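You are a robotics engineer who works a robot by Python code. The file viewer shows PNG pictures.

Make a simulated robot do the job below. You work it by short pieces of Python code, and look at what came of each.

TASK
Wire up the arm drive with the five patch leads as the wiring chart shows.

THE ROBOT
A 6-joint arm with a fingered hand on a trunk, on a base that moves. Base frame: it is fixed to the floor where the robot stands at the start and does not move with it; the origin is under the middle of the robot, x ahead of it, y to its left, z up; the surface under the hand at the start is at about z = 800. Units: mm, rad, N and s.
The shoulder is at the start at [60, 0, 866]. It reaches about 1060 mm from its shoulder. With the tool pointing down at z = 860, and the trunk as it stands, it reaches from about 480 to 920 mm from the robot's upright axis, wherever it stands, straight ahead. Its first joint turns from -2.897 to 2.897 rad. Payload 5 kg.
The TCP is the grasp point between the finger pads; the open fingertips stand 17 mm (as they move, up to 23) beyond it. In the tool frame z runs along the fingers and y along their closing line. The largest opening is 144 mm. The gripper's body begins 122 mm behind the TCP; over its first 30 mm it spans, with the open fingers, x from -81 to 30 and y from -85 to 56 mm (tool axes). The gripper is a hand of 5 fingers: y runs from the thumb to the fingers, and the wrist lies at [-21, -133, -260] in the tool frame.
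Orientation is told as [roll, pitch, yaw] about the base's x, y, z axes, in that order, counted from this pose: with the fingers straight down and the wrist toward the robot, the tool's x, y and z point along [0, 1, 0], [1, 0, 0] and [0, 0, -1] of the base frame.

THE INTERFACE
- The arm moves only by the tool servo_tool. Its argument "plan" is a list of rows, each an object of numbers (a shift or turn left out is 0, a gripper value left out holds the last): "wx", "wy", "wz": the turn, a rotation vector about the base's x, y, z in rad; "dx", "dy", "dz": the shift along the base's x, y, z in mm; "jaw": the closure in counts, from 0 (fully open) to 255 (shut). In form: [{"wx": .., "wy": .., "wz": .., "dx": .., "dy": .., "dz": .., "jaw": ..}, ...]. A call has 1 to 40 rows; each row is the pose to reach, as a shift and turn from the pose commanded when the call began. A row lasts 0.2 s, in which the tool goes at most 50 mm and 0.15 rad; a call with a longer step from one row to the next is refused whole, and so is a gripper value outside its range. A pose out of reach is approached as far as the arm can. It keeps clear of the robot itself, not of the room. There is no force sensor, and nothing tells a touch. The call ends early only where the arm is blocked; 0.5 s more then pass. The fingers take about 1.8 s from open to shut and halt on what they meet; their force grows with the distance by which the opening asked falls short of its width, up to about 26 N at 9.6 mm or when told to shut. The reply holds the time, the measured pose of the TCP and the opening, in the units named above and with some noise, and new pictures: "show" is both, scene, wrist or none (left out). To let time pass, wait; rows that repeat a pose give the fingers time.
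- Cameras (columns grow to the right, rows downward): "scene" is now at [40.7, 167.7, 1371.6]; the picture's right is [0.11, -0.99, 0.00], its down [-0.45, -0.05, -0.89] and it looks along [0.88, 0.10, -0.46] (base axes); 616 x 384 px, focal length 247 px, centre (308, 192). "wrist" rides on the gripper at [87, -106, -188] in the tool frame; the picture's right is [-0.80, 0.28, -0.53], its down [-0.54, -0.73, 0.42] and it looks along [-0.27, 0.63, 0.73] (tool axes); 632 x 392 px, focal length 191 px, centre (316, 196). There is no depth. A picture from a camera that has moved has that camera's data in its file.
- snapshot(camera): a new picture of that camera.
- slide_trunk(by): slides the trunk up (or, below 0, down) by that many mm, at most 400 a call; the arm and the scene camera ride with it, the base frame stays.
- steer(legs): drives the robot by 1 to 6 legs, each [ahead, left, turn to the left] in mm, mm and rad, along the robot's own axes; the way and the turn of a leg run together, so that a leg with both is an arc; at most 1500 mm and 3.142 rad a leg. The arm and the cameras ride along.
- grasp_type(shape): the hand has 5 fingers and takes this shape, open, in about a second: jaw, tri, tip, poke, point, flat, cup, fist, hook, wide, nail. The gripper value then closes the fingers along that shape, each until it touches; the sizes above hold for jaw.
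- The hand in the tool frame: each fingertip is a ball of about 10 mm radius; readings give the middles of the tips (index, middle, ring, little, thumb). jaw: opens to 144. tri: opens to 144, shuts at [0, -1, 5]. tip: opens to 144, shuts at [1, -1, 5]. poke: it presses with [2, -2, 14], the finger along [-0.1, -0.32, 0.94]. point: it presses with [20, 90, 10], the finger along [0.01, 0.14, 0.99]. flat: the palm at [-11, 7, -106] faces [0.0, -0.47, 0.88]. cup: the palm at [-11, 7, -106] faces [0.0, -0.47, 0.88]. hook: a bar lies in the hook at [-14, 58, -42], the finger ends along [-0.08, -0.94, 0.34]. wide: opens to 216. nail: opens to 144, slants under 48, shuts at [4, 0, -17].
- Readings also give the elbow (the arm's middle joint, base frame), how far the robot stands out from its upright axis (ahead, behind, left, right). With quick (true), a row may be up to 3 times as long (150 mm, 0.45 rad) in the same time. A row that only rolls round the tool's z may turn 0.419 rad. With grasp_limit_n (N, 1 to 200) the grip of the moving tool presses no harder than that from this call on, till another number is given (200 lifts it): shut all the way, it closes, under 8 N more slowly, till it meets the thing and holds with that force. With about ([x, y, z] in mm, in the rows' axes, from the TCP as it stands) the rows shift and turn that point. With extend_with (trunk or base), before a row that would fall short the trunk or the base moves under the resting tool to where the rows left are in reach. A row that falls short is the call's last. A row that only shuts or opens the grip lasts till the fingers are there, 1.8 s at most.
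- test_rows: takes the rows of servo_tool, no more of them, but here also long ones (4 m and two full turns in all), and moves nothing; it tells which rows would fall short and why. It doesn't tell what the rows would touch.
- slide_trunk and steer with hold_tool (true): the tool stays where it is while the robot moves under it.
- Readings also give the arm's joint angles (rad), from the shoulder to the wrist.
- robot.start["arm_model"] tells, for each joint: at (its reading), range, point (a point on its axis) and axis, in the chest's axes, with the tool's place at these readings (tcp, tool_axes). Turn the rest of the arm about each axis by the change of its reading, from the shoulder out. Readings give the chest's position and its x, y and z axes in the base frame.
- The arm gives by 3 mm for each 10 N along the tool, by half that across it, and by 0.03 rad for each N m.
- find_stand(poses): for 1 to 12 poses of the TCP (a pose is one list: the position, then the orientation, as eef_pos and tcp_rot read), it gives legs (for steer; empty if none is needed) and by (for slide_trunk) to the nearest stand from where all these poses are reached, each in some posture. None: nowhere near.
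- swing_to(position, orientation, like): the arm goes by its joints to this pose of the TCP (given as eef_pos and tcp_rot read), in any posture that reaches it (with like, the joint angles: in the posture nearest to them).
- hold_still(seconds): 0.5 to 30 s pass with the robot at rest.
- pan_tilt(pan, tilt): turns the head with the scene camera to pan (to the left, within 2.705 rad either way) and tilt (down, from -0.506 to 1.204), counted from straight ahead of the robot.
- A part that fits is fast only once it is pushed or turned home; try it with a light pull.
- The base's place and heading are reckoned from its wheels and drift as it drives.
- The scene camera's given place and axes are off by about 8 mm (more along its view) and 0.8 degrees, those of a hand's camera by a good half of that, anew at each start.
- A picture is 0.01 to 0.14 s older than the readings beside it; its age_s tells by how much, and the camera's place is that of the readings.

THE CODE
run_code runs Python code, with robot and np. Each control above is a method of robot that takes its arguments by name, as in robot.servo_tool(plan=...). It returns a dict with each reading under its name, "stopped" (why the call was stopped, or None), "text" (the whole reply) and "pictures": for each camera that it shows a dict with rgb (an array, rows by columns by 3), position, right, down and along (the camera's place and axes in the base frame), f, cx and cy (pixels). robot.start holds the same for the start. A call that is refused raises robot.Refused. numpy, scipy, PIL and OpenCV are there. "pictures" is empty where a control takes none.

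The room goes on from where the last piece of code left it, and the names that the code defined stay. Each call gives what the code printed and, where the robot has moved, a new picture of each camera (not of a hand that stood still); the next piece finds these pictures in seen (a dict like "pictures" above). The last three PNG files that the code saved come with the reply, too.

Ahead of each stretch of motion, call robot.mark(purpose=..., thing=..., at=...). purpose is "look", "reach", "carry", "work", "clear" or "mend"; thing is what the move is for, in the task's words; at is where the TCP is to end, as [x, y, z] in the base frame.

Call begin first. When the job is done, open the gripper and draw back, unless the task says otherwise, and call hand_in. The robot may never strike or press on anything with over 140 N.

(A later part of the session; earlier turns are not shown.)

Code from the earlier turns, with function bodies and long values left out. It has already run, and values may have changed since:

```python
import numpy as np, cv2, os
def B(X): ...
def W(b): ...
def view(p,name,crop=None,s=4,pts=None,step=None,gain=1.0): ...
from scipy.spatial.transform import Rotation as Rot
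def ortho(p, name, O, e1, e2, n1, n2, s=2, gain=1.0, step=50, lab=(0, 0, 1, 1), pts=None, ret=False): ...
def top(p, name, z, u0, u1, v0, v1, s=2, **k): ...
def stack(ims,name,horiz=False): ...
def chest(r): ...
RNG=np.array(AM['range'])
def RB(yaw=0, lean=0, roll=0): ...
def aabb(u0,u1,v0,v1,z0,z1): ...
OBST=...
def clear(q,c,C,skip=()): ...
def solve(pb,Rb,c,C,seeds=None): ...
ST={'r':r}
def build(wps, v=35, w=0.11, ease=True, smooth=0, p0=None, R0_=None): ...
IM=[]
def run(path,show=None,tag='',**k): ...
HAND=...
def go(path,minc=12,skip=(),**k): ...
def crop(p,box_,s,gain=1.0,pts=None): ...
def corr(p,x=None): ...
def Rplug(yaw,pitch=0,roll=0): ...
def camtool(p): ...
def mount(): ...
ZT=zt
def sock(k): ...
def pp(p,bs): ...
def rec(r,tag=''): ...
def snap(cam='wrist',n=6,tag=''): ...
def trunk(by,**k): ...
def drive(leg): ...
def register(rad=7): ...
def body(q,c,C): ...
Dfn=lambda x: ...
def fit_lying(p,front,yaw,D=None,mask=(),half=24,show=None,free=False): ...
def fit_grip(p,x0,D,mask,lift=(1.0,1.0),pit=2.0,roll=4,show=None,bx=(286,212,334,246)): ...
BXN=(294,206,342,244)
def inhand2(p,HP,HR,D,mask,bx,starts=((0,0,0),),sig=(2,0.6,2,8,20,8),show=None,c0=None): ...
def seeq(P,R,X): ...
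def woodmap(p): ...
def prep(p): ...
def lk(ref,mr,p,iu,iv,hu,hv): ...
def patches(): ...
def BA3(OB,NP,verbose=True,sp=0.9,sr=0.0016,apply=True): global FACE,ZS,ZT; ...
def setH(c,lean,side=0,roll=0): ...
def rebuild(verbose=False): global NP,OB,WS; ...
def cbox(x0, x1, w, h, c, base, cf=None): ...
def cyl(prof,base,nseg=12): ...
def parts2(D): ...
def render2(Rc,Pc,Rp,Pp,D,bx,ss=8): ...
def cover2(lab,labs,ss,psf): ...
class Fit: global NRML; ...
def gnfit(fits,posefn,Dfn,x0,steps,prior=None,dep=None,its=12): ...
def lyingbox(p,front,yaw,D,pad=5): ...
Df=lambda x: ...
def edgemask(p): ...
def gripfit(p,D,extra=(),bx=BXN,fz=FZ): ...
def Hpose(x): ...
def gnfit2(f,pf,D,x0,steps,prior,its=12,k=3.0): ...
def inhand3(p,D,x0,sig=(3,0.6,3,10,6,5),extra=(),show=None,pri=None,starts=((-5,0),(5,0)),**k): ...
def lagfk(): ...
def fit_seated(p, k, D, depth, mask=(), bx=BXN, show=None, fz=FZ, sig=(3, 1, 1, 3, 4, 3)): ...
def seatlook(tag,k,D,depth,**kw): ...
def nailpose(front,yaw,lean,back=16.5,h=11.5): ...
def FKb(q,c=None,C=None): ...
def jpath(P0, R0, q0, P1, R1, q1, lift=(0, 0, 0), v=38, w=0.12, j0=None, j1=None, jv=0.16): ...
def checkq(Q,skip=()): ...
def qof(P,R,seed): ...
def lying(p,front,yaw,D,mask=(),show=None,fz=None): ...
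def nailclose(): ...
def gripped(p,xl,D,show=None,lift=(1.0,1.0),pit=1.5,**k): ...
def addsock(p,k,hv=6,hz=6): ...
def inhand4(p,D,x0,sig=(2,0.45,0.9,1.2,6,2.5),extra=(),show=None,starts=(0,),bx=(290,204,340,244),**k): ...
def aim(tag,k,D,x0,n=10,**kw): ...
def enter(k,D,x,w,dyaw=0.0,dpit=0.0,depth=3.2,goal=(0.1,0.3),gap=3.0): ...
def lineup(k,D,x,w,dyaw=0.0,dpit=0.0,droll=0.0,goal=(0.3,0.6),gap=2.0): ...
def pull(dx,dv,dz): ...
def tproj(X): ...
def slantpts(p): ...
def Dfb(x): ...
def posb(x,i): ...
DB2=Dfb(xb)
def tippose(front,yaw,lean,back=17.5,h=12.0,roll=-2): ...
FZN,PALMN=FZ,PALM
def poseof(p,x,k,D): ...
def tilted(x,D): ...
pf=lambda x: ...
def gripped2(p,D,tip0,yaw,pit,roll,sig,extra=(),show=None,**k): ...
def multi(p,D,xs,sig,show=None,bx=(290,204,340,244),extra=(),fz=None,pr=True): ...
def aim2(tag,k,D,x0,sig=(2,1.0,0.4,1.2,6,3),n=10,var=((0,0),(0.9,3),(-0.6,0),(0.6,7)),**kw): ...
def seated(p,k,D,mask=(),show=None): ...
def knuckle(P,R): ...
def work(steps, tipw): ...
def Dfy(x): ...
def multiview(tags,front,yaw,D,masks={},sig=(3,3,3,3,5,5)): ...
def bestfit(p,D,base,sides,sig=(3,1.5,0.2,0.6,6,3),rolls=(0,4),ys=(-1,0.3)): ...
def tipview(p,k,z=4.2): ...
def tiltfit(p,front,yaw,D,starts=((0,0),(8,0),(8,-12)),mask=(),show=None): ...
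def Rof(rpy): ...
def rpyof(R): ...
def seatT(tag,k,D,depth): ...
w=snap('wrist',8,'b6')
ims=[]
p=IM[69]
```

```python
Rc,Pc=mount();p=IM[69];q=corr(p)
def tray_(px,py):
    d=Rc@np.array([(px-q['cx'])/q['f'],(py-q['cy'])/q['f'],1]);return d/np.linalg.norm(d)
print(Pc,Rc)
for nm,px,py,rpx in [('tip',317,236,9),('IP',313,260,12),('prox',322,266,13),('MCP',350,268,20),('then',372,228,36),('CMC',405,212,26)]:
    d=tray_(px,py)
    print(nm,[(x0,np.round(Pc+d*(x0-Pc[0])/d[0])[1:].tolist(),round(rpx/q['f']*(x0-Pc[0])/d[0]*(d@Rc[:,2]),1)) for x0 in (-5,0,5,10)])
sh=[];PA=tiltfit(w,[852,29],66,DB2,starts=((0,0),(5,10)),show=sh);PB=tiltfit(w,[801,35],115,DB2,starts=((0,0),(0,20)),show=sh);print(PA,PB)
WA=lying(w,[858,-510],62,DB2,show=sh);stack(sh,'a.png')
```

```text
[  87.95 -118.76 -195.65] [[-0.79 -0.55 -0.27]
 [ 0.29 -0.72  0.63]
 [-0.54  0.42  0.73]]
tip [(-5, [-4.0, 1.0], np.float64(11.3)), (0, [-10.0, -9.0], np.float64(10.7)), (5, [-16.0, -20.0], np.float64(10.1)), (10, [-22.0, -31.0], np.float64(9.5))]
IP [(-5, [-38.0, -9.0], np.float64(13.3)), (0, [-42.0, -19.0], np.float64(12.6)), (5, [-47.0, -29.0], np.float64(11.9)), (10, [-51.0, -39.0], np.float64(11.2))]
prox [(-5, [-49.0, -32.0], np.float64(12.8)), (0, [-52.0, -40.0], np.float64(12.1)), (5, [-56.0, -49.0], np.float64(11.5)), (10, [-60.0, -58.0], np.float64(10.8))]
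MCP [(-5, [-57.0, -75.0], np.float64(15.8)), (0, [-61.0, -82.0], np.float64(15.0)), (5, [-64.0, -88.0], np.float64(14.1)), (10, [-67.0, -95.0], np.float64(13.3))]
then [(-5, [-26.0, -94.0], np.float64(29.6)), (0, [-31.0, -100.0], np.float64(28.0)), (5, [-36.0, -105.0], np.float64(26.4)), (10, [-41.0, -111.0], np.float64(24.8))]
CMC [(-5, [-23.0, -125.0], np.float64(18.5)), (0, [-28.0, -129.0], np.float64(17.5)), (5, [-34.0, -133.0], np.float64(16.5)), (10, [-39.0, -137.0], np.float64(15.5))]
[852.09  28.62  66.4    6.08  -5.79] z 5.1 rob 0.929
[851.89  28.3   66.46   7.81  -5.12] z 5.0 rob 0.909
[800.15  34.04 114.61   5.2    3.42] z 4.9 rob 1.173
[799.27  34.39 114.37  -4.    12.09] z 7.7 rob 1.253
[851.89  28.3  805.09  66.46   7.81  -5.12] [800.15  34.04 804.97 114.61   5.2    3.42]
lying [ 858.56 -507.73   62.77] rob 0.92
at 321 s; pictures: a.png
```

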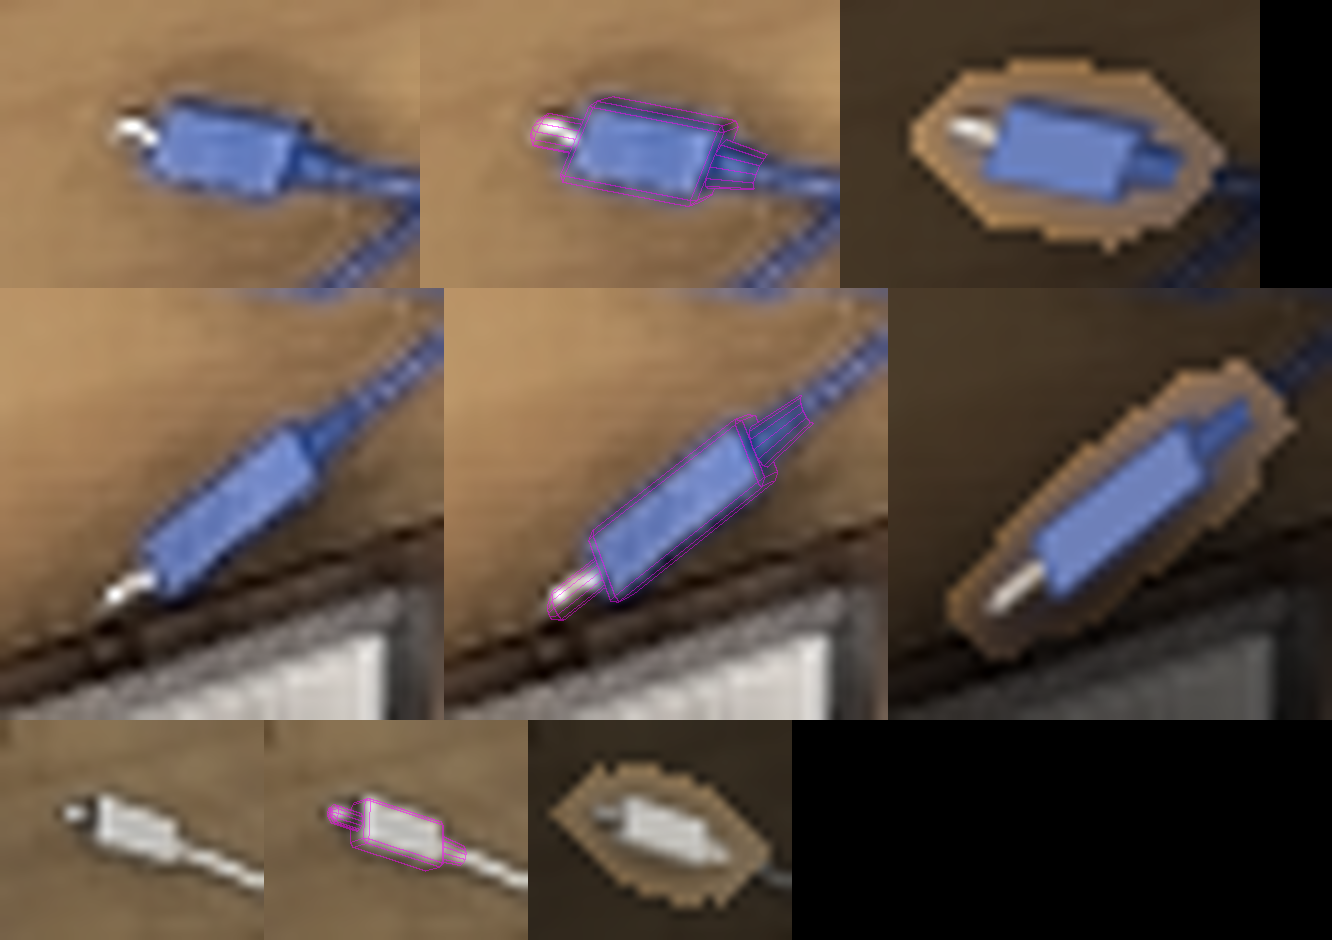

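```python
for i in (84,85,86,113,115,116):
    p=IM[i];tp,tR=camtool(p);ft=np.array(p['r']['fingertips']);print(p['tag'],tp,p['cmd'][0],np.round(Rot.from_matrix(tR@np.diag([1,-1,-1.])).as_euler('ZXY',degrees=True)),p['r']['width'],ft.tolist(),'h',(tp+tR@ft[0])[2]-ZT,(tp+tR@ft[4])[2]-ZT)
HANDT=list(HAND)
HANDN=[([90,-118,-196],22),([50,-100,-188],20),([-21,-10,-120],42),([-50,15,-95],32),([0,15,-100],32),([-58,25,-58],14),([-38,28,-43],13),([-14,28,-37],13),([10,58,-75],16),([6,50,-42],12),([3,-38,-103],28),([3,-65,-82],16),([3,-58,-52],12),([3,-50,-28],13)]
HAND=HANDN
OBST['dev']=aabb(718,784,70,-362,800,872)
c,C=chest(ST['r'])
hd=Rplug(66.4)[:,0];pin_=np.array([852,28.4,0])-16*hd
def nailat(pt,yaw,lean,h=11.5,roll=0):
    R=RB(yaw,lean,roll);return np.r_[pt[:2],ZT+h]-R@np.array([3.6,-0.8,-17.0]),R
for pt,yaw,lean in [(pin_,42,0),(pin_,42,4),(pin_,38,0),(pin_+[22,-8,0],50,-16),(pin_+[30,-10,0],55,-16)]:
    P_,R_=nailat(pt,yaw,lean);q=qof(P_,R_,ST['r']['joint angles']);print(yaw,lean,q,clear(q,c,C)[:2])
print(OBST['dev'])
```

```text
yellowB1 [488.7  -61.33 828.06] [488.65 -60.25 828.22] [117.  -0. -16.] 26.8 [[3.4, 23.5, -16.0], [-12.1, -5.2, -67.0], [-34.9, -9.7, -79.1], [-51.8, -10.7, -88.5], [2.2, -24.2, -16.7]] h 44.37123866443574 44.577347794343495
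yellowB2 [484.78 -62.9  793.52] [485.65 -61.93 791.7 ] [116.   0. -16.] 28.0 [[3.9, 23.9, -16.5], [-12.1, -5.2, -67.0], [-34.9, -9.7, -79.1], [-51.8, -10.7, -88.5], [2.9, -25.5, -18.4]] h 10.331508154949006 11.989886054396038
yellowB_grip [485.32 -62.98 792.7 ] [485.65 -61.93 792.2 ] [116.   0. -16.] 11.3 [[5.3, 13.3, -16.8], [-11.3, -5.1, -75.0], [-35.2, -10.2, -85.3], [-50.7, -9.9, -94.5], [4.1, -18.9, -18.6]] h 10.190639221759284 11.703821836058637
greenA_hover2 [ 564.54 -164.59  841.22] [ 565.08 -163.77  841.67] [ 84.   0. -16.] 131.7 [[-0.4, 80.8, 3.9], [-13.0, -5.9, -67.1], [-35.1, -9.3, -79.3], [-52.3, -12.3, -87.9], [0.5, -83.8, 3.4]] h 37.253941501443364 38.05583535025767
greenA_down2 [ 578.69 -153.9   792.47] [ 578.62 -153.84  791.83] [113.  -0. -11.] 27.7 [[3.9, 20.5, -16.7], [-12.1, -6.2, -68.1], [-34.6, -9.8, -79.6], [-52.3, -12.0, -88.4], [3.0, -23.8, -19.3]] h 9.599982839353174 11.846669111371398
greenA_grip2 [ 578.64 -153.97  792.15] [ 578.62 -153.84  792.33] [113.  -0. -11.] 11.7 [[4.0, 13.9, -17.1], [-11.6, -5.6, -76.2], [-35.1, -10.9, -86.0], [-50.8, -9.9, -95.3], [3.1, -16.1, -19.6]] h 9.68040930934967 11.850217724058894
42 0 [-0.75  1.52  0.    0.38 -1.14  1.58  1.33] [(3, 'dev', 'hand'), (102, 'plat', 'upper')]
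Traceback (most recent call last):
  File "code292", line 12, in <module>
    P_,R_=nailat(pt,yaw,lean);q=qof(P_,R_,ST['r']['joint angles']);print(yaw,lean,q,clear(q,c,C)[:2])
                                ~~~^^^^^^^^^^^^^^^^^^^^^^^^^^^^^^^
  File "code147", line 23, in qof
    c,C=chest(ST['r']);q,e=IK(W(P),Wm@R,seed,c,C);assert e<1e-3,e;return q
                                                         ^^^^^^
AssertionError: 0.08353590625653017
at 321 s; pictures: none, as the robot has not moved
```

```python
for pt,yaw,lean,roll in [(pin_,42,0,0),(pin_,42,-4,0),(pin_,38,-6,0),(pin_,35,-8,0),(pin_,46,0,0),(pin_,42,-4,4),(pin_+[22,-8,0],50,-16,0),(pin_+[30,-10,0],55,-16,0),(pin_+[30,-10,0],45,-16,0)]:
    P_,R_=nailat(pt,yaw,lean,roll=roll)
    try: q=qof(P_,R_,[-0.6,1.1,0,1.0,-1.1,1.2,1.4]);print(yaw,lean,roll,q,clear(q,c,C)[:2])
    except AssertionError: print(yaw,lean,'no')
print(RNG)
p=IM[153];print(p['tag']);top(p,'a.png',868,700,860,120,-140,s=5);top(IM[158],'b.png',868,700,860,120,-140,s=5)
```

```text
42 0 0 [-0.75  1.52  0.    0.38 -1.14  1.58  1.33] [(3, 'dev', 'hand'), (102, 'plat', 'upper')]
42 -4 0 [-0.75  1.38  0.    0.65 -1.11  1.38  1.54] [(-1, 'dev', 'hand'), (113, 'wall', 'hand')]
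38 -6 0 [-0.75  1.39  0.    0.64 -1.11  1.41  1.61] [(-6, 'dev', 'hand'), (115, 'plat', 'upper')]
35 -8 0 [-0.76  1.39  0.    0.65 -1.12  1.41  1.68] [(-11, 'dev', 'hand'), (115, 'plat', 'upper')]
46 0 0 [-0.75  1.43  0.    0.56 -1.11  1.44  1.38] [(0, 'dev', 'hand'), (108, 'wall', 'hand')]
42 -4 4 [-0.73  1.36  0.    0.67 -1.02  1.34  1.51] [(2, 'dev', 'hand'), (111, 'wall', 'hand')]
50 -16 0 [-0.7   1.18  0.    1.08 -1.19  0.87  1.96] [(7, 'dev', 'hand'), (94, 'wall', 'hand')]
55 -16 0 [-0.68  1.17  0.    1.11 -1.19  0.78  1.93] [(12, 'dev', 'hand'), (82, 'wall', 'hand')]
45 -16 0 [-0.71  1.23  0.    0.98 -1.17  0.98  1.93] [(16, 'dev', 'hand'), (90, 'wall', 'hand')]
[[-2.86  2.86]
 [-1.47  2.06]
 [ 0.    0.  ]
 [ 0.03  2.57]
 [-2.86  2.86]
 [-2.86  2.86]
 [-3.    3.  ]]
b1
at 321 s; pictures: a.png, b.png
```

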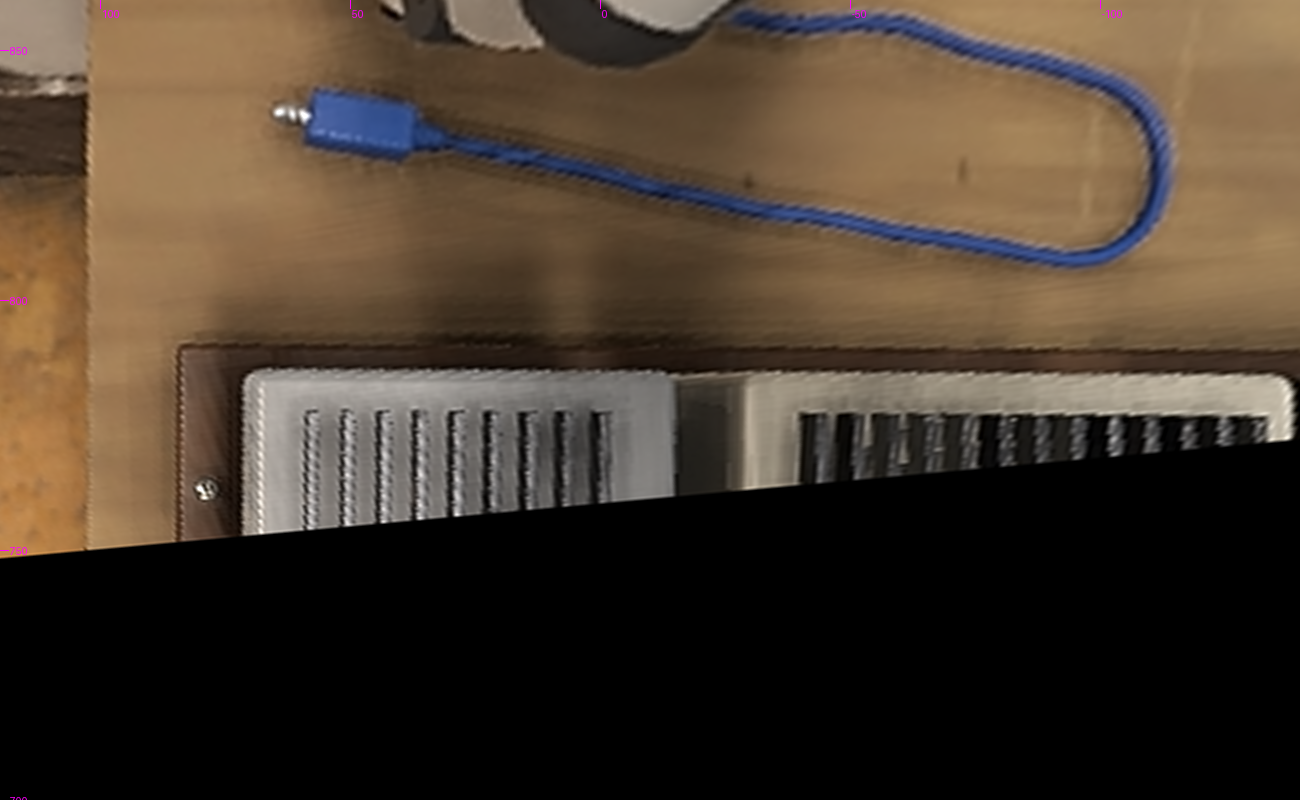

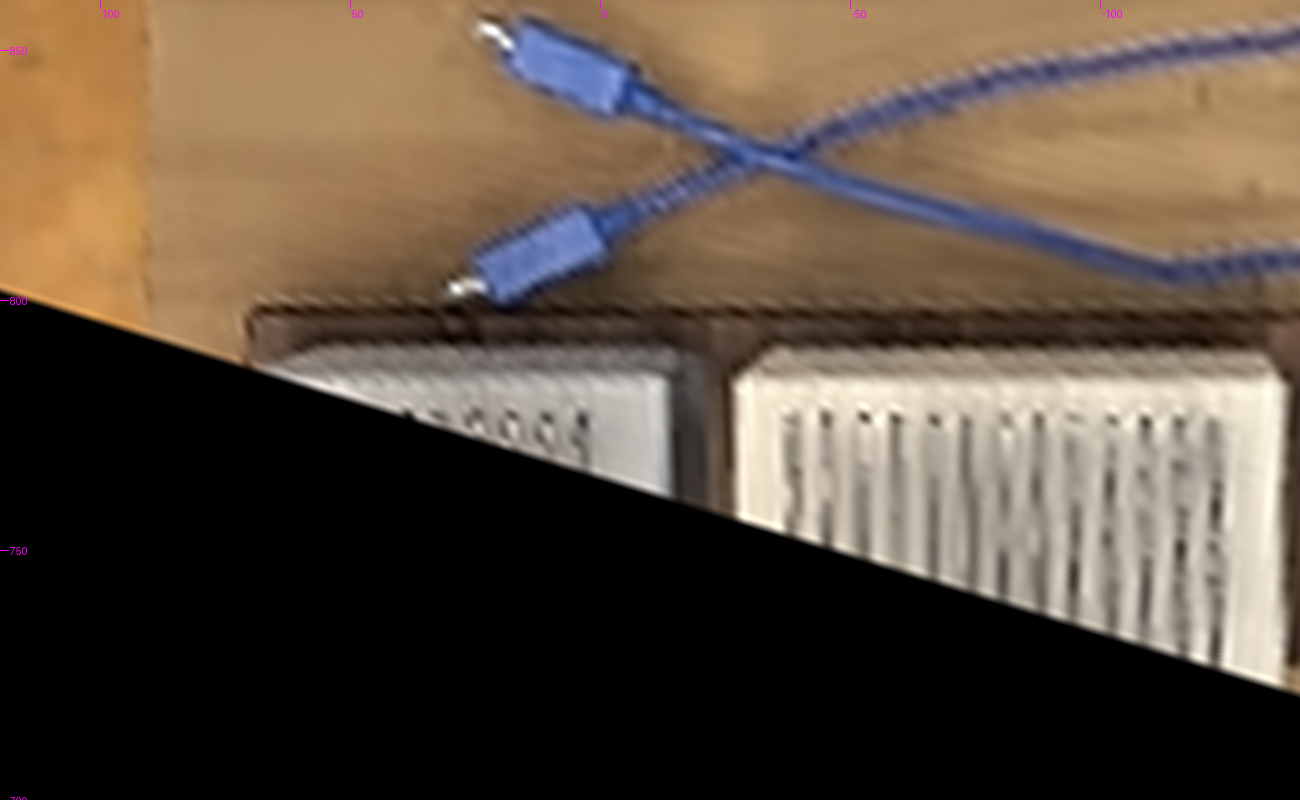

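```python
OBST['dev']=aabb(718,786,71,-362,800,871)
c,C=chest(ST['r'])
def tryq(P_,R_,dv=0,dz=0,du=0,seeds=None):
    cc=c+W([du,dv,dz]);s=solve(P_,R_,cc,C,seeds)
    return [(np.round(q,2).tolist(),[(a,b) for a,b,_ in clear(q,cc,C,('plat',))[:3]]) for q in s]
def insR(k,lean,roll,yaw=0,shape='nail',back=16):
    R=RB(yaw,lean,roll);return sock(k)+[-back,0,3]-R@np.array([3.6,-0.8,-17.0] if shape=='nail' else [1.6,-0.3,4.0]),R
for dv in (0,111):
    print('stand',dv)
    for nm,(P_,R_) in [('blue 42/0',nailat(pin_,42,0)),('blue 30/3',nailat(pin_,30,3)),('blue 35/8',nailat(pin_,35,8)),('OUTA r20',insR('OUTA',-16,20)),('OUTB r20',insR('OUTB',-16,20)),('mS',insR('mS',-12,0)),('mS tip',insR('mS',-12,0,shape='tip')),('POWER',insR('POWER',-16,-5)),('pw',insR('pw',-16,0)),('whiteA',nailat(np.array([851,-522.]),62,-16))]:
        print(' ',nm,tryq(P_,R_,dv))
```

```text
stand 0
  blue 42/0 [([-0.75, 1.52, 0.0, 0.38, -1.14, 1.58, 1.33], [(1, 'dev'), (107, 'chart'), (110, 'wall')])]
  blue 30/3 []
  blue 35/8 []
  OUTA r20 [([-0.37, 0.58, 0.0, 2.07, 2.5, -0.62, -0.19], [(7, 'dev'), (16, 'mot'), (38, 'motc')]), ([-0.37, 0.58, 0.0, 2.07, -0.95, 0.62, 2.63], [(7, 'dev'), (16, 'mot'), (38, 'motc')])]
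  OUTB r20 [([-0.29, 0.56, 0.0, 2.11, 2.43, -0.57, -0.23], [(7, 'dev'), (7, 'mot'), (29, 'motc')]), ([-0.29, 0.56, 0.0, 2.11, -1.0, 0.57, 2.62], [(7, 'dev'), (7, 'mot'), (29, 'motc')])]
  mS [([0.02, 0.62, 0.0, 2.11, 2.02, -0.78, -0.13], [(5, 'mot'), (17, 'tray'), (27, 'motc')]), ([0.02, 0.62, 0.0, 2.11, -1.52, 0.78, 2.61], [(5, 'mot'), (17, 'tray'), (27, 'motc')])]
  mS tip [([0.02, 0.56, 0.0, 2.13, 2.07, -0.79, -0.18], [(11, 'mot'), (30, 'motc'), (36, 'tray')]), ([0.02, 0.56, 0.0, 2.13, -1.48, 0.79, 2.55], [(11, 'mot'), (30, 'motc'), (36, 'tray')])]
  POWER [([-0.74, 0.89, 0.0, 1.6, 2.77, -1.38, 0.16], [(6, 'dev'), (148, 'mot'), (160, 'motc')]), ([-0.74, 0.89, 0.0, 1.6, -1.16, 1.38, 2.52], [(6, 'dev'), (148, 'mot'), (160, 'motc')])]
  pw [([-0.94, 1.25, 0.0, 0.84, -1.13, 1.8, 2.22], [(6, 'dev'), (178, 'chart'), (239, 'gusset')])]
  whiteA [([0.23, 0.83, 0.0, 1.82, -0.22, -0.24, 0.71], [(-6, 'mot'), (2, 'motc'), (76, 'chart')]), ([0.23, 0.83, 0.0, 1.82, 2.8, 0.24, -2.55], [(-6, 'mot'), (2, 'motc'), (76, 'chart')])]
stand 111
  blue 42/0 [([-0.63, 1.15, 0.0, 1.09, 2.67, -1.17, -0.86], [(1, 'dev'), (110, 'wall'), (191, 'chart')]), ([-0.63, 1.15, 0.0, 1.09, -1.11, 1.17, 1.64], [(1, 'dev'), (110, 'wall'), (191, 'chart')])]
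  blue 30/3 [([-0.64, 1.3, 0.0, 0.8, -1.11, 1.5, 1.52], [(1, 'dev'), (117, 'wall'), (178, 'chart')])]
  blue 35/8 [([-0.64, 1.35, 0.0, 0.71, -1.13, 1.57, 1.35], [(10, 'dev'), (109, 'wall'), (174, 'chart')])]
  OUTA r20 [([-0.13, 0.53, 0.0, 2.16, 2.32, -0.49, -0.31], [(7, 'dev'), (16, 'mot'), (38, 'motc')]), ([-0.13, 0.53, 0.0, 2.16, -1.07, 0.49, 2.59], [(7, 'dev'), (16, 'mot'), (38, 'motc')])]
  OUTB r20 [([-0.04, 0.53, 0.0, 2.17, 2.27, -0.44, -0.36], [(7, 'dev'), (7, 'mot'), (29, 'motc')]), ([-0.04, 0.53, 0.0, 2.17, -1.1, 0.44, 2.55], [(7, 'dev'), (7, 'mot'), (29, 'motc')])]
  mS [([0.27, 0.64, 0.0, 2.06, 1.82, -0.66, -0.23], [(5, 'mot'), (17, 'tray'), (27, 'motc')]), ([0.27, 0.64, 0.0, 2.06, -1.66, 0.66, 2.57], [(5, 'mot'), (17, 'tray'), (27, 'motc')])]
  mS tip [([0.27, 0.58, 0.0, 2.09, 1.88, -0.67, -0.29], [(11, 'mot'), (30, 'motc'), (36, 'tray')]), ([0.27, 0.58, 0.0, 2.09, -1.6, 0.67, 2.5], [(11, 'mot'), (30, 'motc'), (36, 'tray')])]
  POWER [([-0.58, 0.77, 0.0, 1.86, 2.54, -1.19, 0.14], [(6, 'dev'), (148, 'mot'), (160, 'motc')]), ([-0.58, 0.77, 0.0, 1.86, -1.25, 1.19, 2.63], [(6, 'dev'), (148, 'mot'), (160, 'motc')])]
  pw [([-0.83, 0.99, 0.0, 1.36, -1.07, 1.47, 2.44], [(6, 'dev'), (233, 'chart'), (256, 'wall')])]
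  whiteA [([0.43, 0.89, 0.0, 1.69, -0.96, -0.25, 1.3], [(-6, 'mot'), (2, 'motc'), (69, 'chart')]), ([0.43, 0.89, 0.0, 1.69, 2.06, 0.25, -1.97], [(-6, 'mot'), (2, 'motc'), (69, 'chart')])]
at 321 s; pictures: none, as the robot has not moved
```

```python
hd=Rplug(66.4)[:,0];pin_=np.array([852,28.4,0])-20*hd
P1,R1=nailat(pin_,38,8,h=12.6)
robot.mark(purpose='mend',thing='blue lead plug, to pick up again',at=W(P1).tolist())
go(build([(np.array([880,-140,1120.]),RB(48,-6,0),255),(P1+[8,-111,150],R1,255)],smooth=1))
drive([0,111,0])
r=rec(robot.grasp_type(shape='nail'));ST['r']=r;ST['jaw']=0;PALM=PALMN
w=snap('wrist',8,'b7');register();rebuild();print('BA-cmd',camtool(w)[0]-ST['p'],ST['p'])
sh=[];PA=lying(w,[852,28.4],66,DB2,show=sh);stack(sh,'a.png')
```

```text
rows 12 maxdq 0.09 qend [-0.63  1.08  0.    0.83 -1.17  1.68  1.16] bad [] {'wall': (34, 'hand', 0)}
t 324.2 pos [ 844.86 -104.19  946.5 ] err [-2.95  1.01  0.17] rot err(deg) [ 0.27  0.02 -0.07] w 0.0 q [-0.63, 1.063, 0.0, 0.853, -1.161, 1.662, 1.18]
t 325.8 pos [843.31   9.15 945.8 ] err [-5.44 -4.43 -0.53] rot err(deg) [ 0.06 -0.07 -0.36] w 0.0 q [-0.63, 1.063, 0.0, 0.855, -1.162, 1.663, 1.18]
chest [ 128.97 -309.98 1173.3 ] [np.float64(310.28351338164333), np.float64(-126.58868438102081), np.float64(0.796611546409076)] None
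register n 3 shift [-0.35  1.68] deg -0.129 res 0.55
BA-cmd [-4.33 -5.21 -0.35] [849.13  13.64 946.33]
lying [851.85  28.33  66.07] rob 0.88
at 327 s; pictures: scene, wrist, a.png
```

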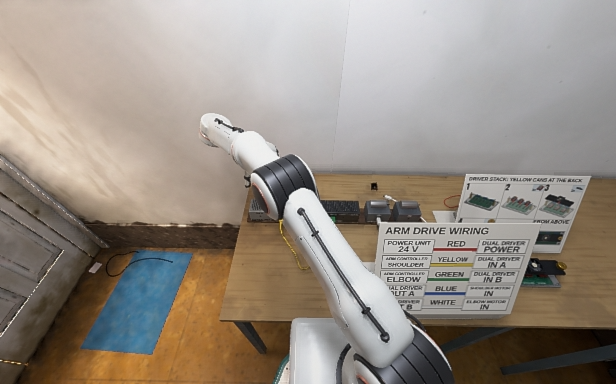

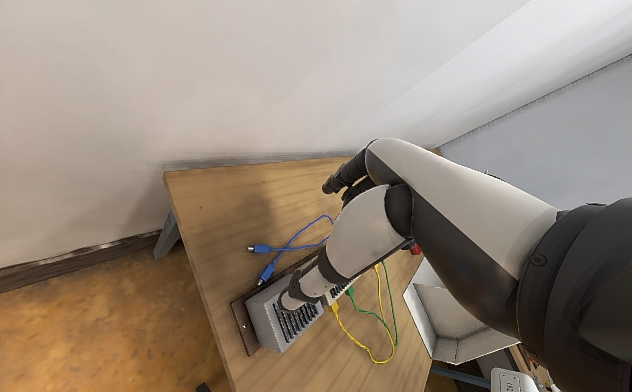

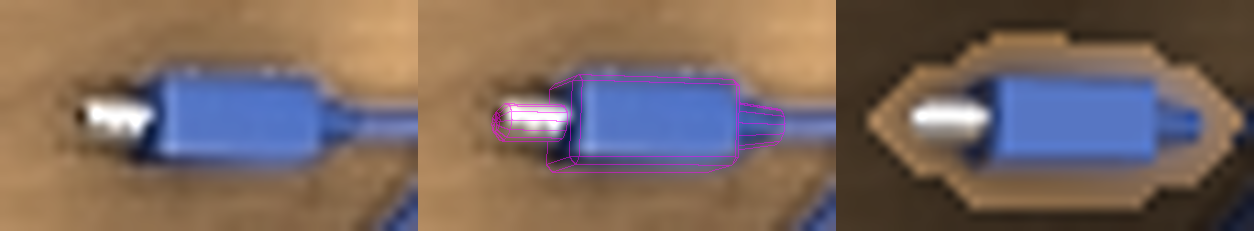

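```python
ST['p']=ST['p']+[-2.5,-5.4,0];ST['R']=Rot.from_euler('z',-0.29,degrees=True).as_matrix()@ST['R']
hd=Rplug(66.2)[:,0];pin_=np.array([851.9,28.35,0])-20*hd
P1,R1=nailat(pin_,38,8,h=12.6)
path=build([(P1+[6,0,95],R1,130),(P1+[0,0,32],R1,198,22)],smooth=1)
go(path,minc=0)
w=snap('wrist',8,'b8');register();rebuild();tp,tR=camtool(w);ft=np.array(ST['r']['fingertips']);print('BA-cmd',tp-ST['p'],Rot.from_matrix(tR@ST['R'].T).as_rotvec(degrees=True),ft[0],ft[4])
tips=[tp+tR@ft[0],tp+tR@ft[4],knuckle(tp,tR)];print(tips)
view(w,'a.png',(220,160,440,330),8,gain=1.2,pts=pp(w,[[t[0],t[1],ZT] for t in tips]))
```

```text
rows 9 maxdq 0.03 qend [-0.63  1.22  0.    0.87 -1.12  1.49  1.35] bad [] {'dev': (15, 'hand', 8)}
t 329.2 pos [838.09   8.03 828.8 ] err [-1.56  2.26  0.48] rot err(deg) [ 0.06 -0.07 -0.2 ] w 33.8 q [-0.635, 1.22, 0.0, 0.866, -1.121, 1.496, 1.358]
register n 7 shift [0.58 0.3 ] deg -0.002 res 0.41
BA-cmd [-1.76  1.49 -0.97] [ 0.03 -0.05 -0.08] [  3.   27.4 -15.7] [  2.6 -26.9 -17.9]
[array([859.37, -10.93, 842.49]), array([825.94,  31.85, 844.71]), array([819.99,  45.73, 854.88])]
at 329 s; pictures: scene, wrist, a.png
```

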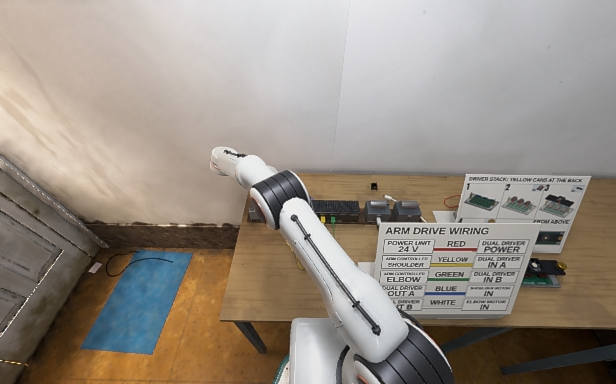

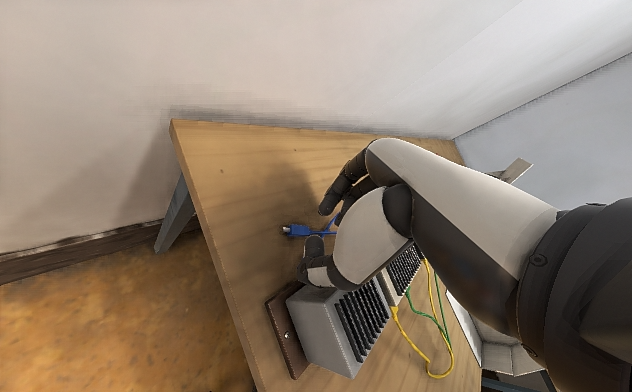

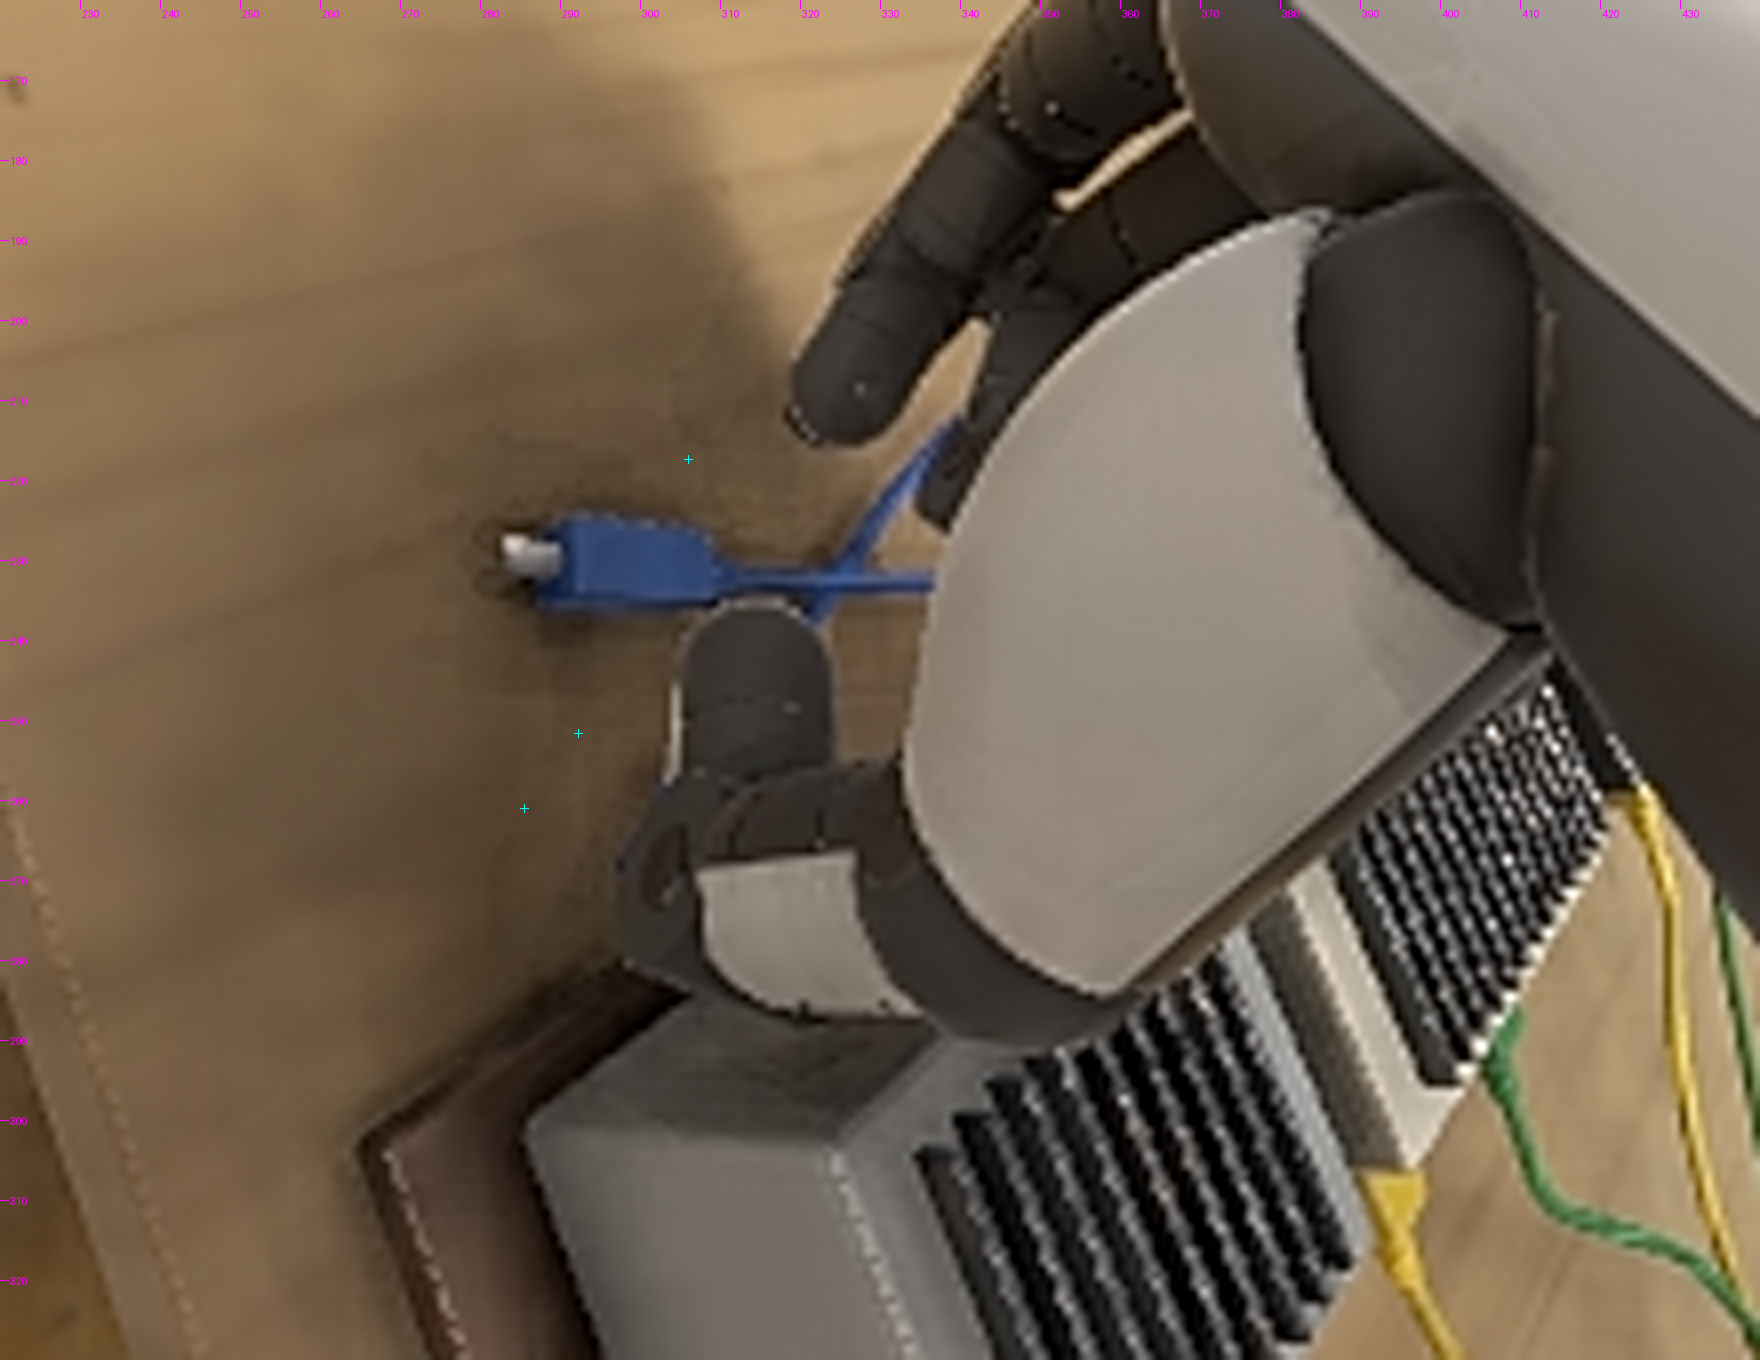

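```python
comp=np.array([1.8,-1.5,0.3])
Pa,Ra=nailat(pin_+[2,-0.5,0],38,8,h=12.8)
Pb_,Rb_=nailat(pin_+[16,-5,0],41,2,h=12.9)
Pc_,Rc_=nailat(pin_+[34,-11,0],45,-16,h=12.9)
path=build([(Pa+comp+[0,0,8],Ra,198,14),(Pa+comp,Ra,198,6)],ease=False)
p2=[]
for t in np.linspace(0,1,8)[1:]:
    P_,R_=nailat(pin_+np.array([2,-0.5,0])+t*np.array([32,-10.5,0]),38+7*t,8-24*t**1.3,h=12.9);p2.append((P_+comp,R_,198))
go(path+p2,minc=0)
w=snap('wrist',8,'b9');rebuild();tp,tR=camtool(w);ft=np.array(ST['r']['fingertips']);print('BA-cmd',tp-ST['p'],ft[0],ft[4])
tips=[tp+tR@ft[0],tp+tR@ft[4]];print(tips)
top(w,'b.png',ZT+10,800,920,70,-70,s=8)
view(w,'a.png',(250,180,400,290),10,gain=1.2)
```

```text
rows 11 maxdq 0.17 qend [-0.56  1.04  0.    1.37 -1.32  0.74  2.16] bad [] {'dev': (13, 'hand', 3)}
t 332.0 pos [878.9   -2.72 796.3 ] err [-2.16 -0.57  0.37] rot err(deg) [ 0.31 -0.15 -0.1 ] w 33.4 q [-0.559, 1.035, 0.0, 1.375, -1.321, 0.737, 2.173]
BA-cmd [-2.12 -0.03 -0.16] [  3.   27.4 -15.7] [  2.6 -26.9 -17.9]
[array([897.26, -22.68, 811.59]), array([858.18,  15.02, 813.76])]
at 332 s; pictures: scene, wrist, b.png, a.png
```

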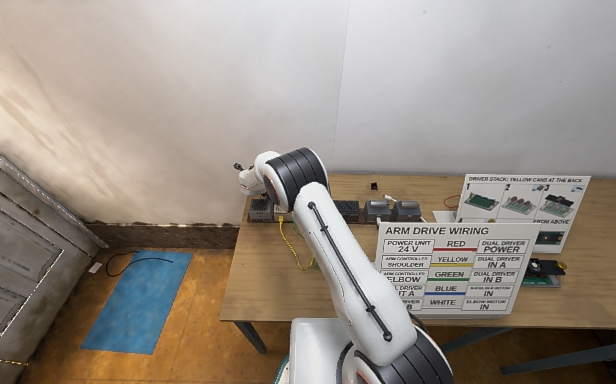

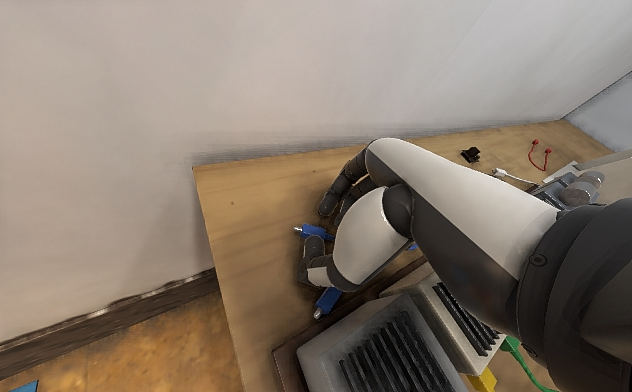

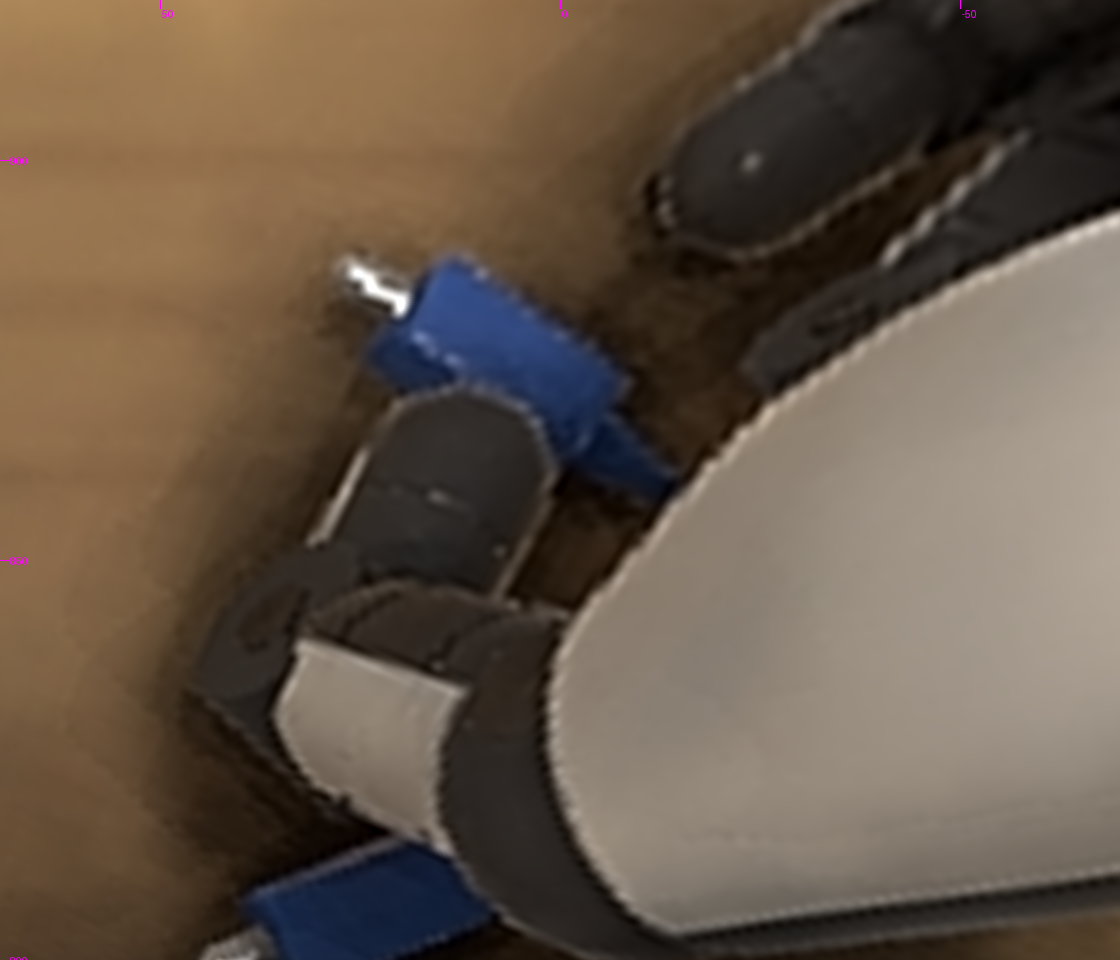

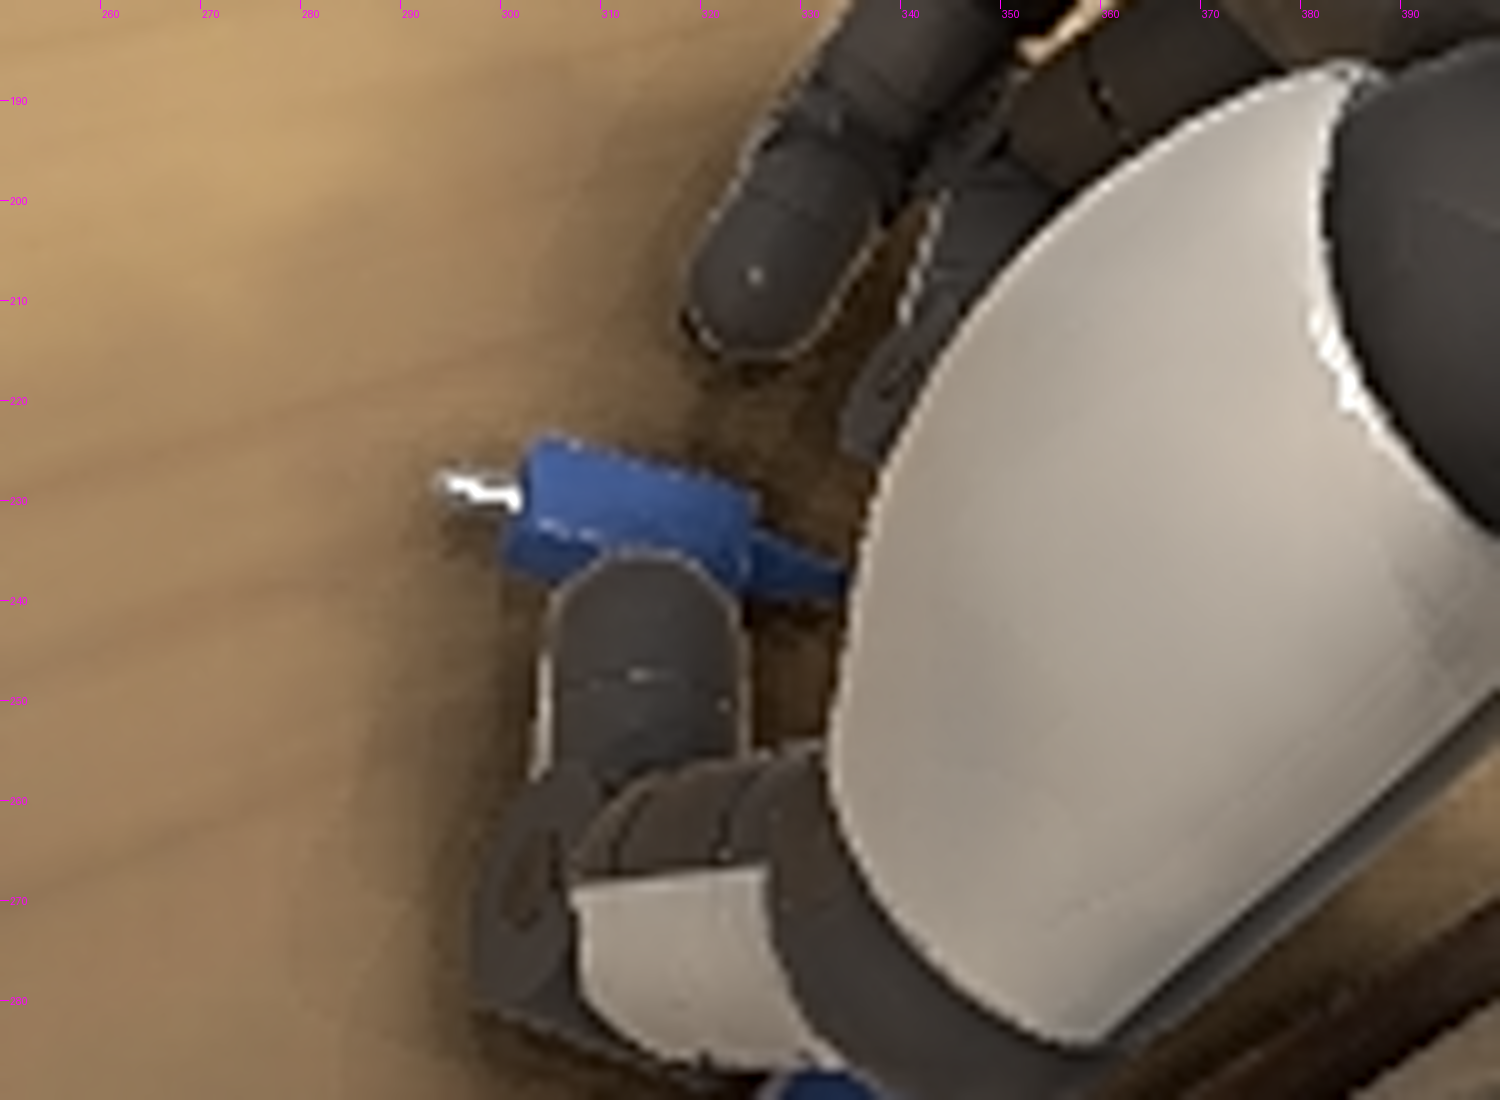

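```python
TH=[[(303,240),(309,235),(315,234),(322,236),(326,242),(326,270),(303,270)],[(334,215),(360,215),(360,270),(332,270)]]
sh=[];PA=lying(w,[883,16.5],55,DB2,mask=TH,show=sh);PA2=tiltfit(w,PA[:2],PA[2],DB2,starts=((0,0),(4,0)),mask=TH,show=sh);stack(sh,'a.png')
Pn,Rn=nailpose(PA[:2],PA[2],-16,back=16.5,h=11.0);print(Pn,tp,clear(qof(Pn,Rn,ST['r']['joint angles']),*chest(ST['r']))[:2])
```

```text
lying [883.74  16.96  52.93] rob 1.35
[884.04  16.78  52.49   0.39   1.74] z 4.8 rob 1.365
[883.63  17.34  52.43   1.92   8.54] z 5.5 rob 1.328
[875.17   4.28 793.68] [878.94  -2.18 795.77] [(10, 'dev', 'hand'), (85, 'wall', 'hand')]
at 332 s; pictures: a.png
```

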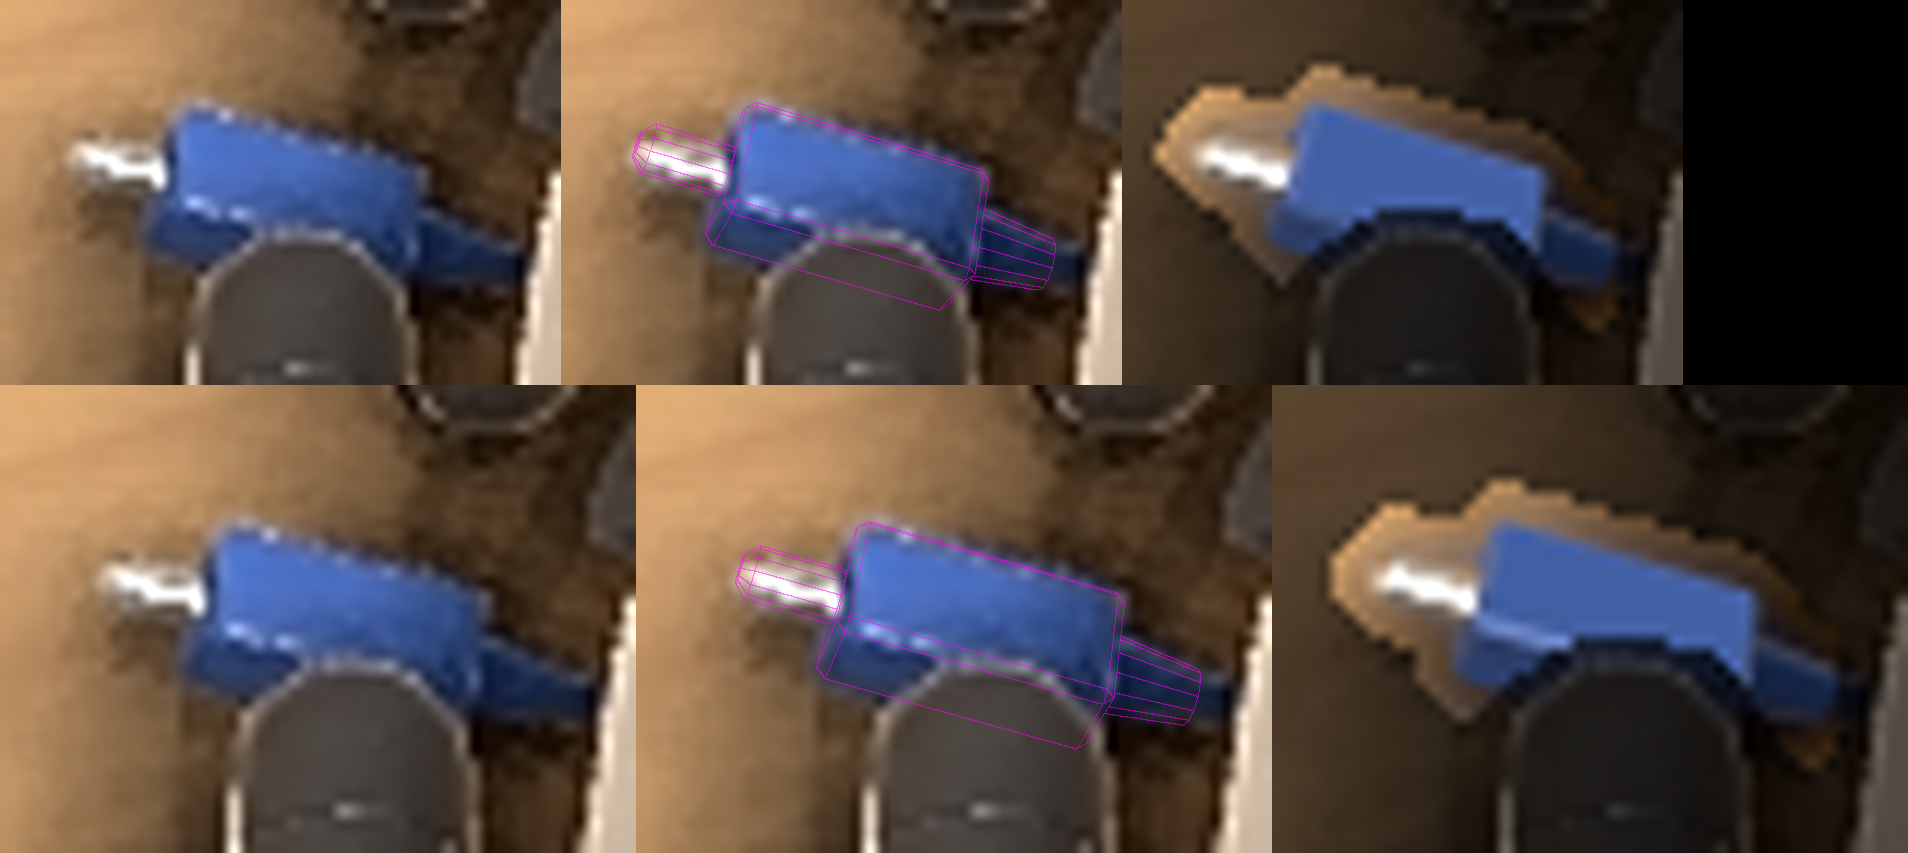

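```python
Pn,Rn=nailpose([883.6,17.1],52.5,-16,back=16.8,h=11.0)
Pc_=Pn+[1.2,-0.3,-1.3]
run([((ST['p']+Pc_)/2+[0,0,1],RB(49,-16,0),205),(Pc_+[0,0,1],Rn,211),(Pc_,Rn,211)])
nailclose()
w=snap('wrist',8,'b10');rebuild();tp,tR=camtool(w);ft=np.array(ST['r']['fingertips']);print('BA-Pn',tp-Pn,'BA-cmd',tp-ST['p'],'tips z',(tp+tR@ft[0])[2]-ZT,(tp+tR@ft[4])[2]-ZT,ft[0],ft[4])
sh=[];x=gripped2(w,DB2,np.array([883.6,17.1,ZT+6.4])+Rplug(52.5)[:,0]*10,52.5,0,0,(2,2,0.6,1.5,4,3),show=sh,bx=BXN,fz=FZN)
stack(sh+[crop(w,(262,195,368,265),15,1.4)],'a.png')
```

```text
t 333.1 pos [873.89   4.43 794.4 ] err [-2.06  0.47  2.02] rot err(deg) [ 0.02  0.05 -0.21] w 23.8 q [-0.546, 1.011, 0.0, 1.433, -1.389, 0.625, 2.189]
t 333.8 pos [873.82   4.22 794.1 ] err [-2.13  0.26  1.22] rot err(deg) [ 0.02  0.05 -0.21] w 13.5 q [-0.546, 1.011, 0.0, 1.431, -1.388, 0.625, 2.189]
t 334.7 pos [873.54   4.36 793.2 ] err [-2.42  0.4   0.32] rot err(deg) [ 0.02  0.05 -0.21] w 8.8 q [-0.546, 1.012, 0.0, 1.431, -1.389, 0.625, 2.189]
BA-Pn [-0.75 -0.79 -1.23] BA-cmd [-1.95 -0.49 -0.43] tips z 9.77749079063733 10.801743806995887 [  4.4  13.2 -16.8] [  2.4 -15.3 -18.4]
tip [889.38  25.45 806.21] pitch,yaw,roll [-0.8  55.91  3.72] in hand [  7.38   0.16 -11.86 -15.16  -3.52   3.7 ] tip in tool [29.54 -1.26 -5.85] rob 1.61 [4.4, 13.2, -16.8] [2.4, -15.3, -18.4]
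at 335 s; pictures: scene, wrist, a.png
```

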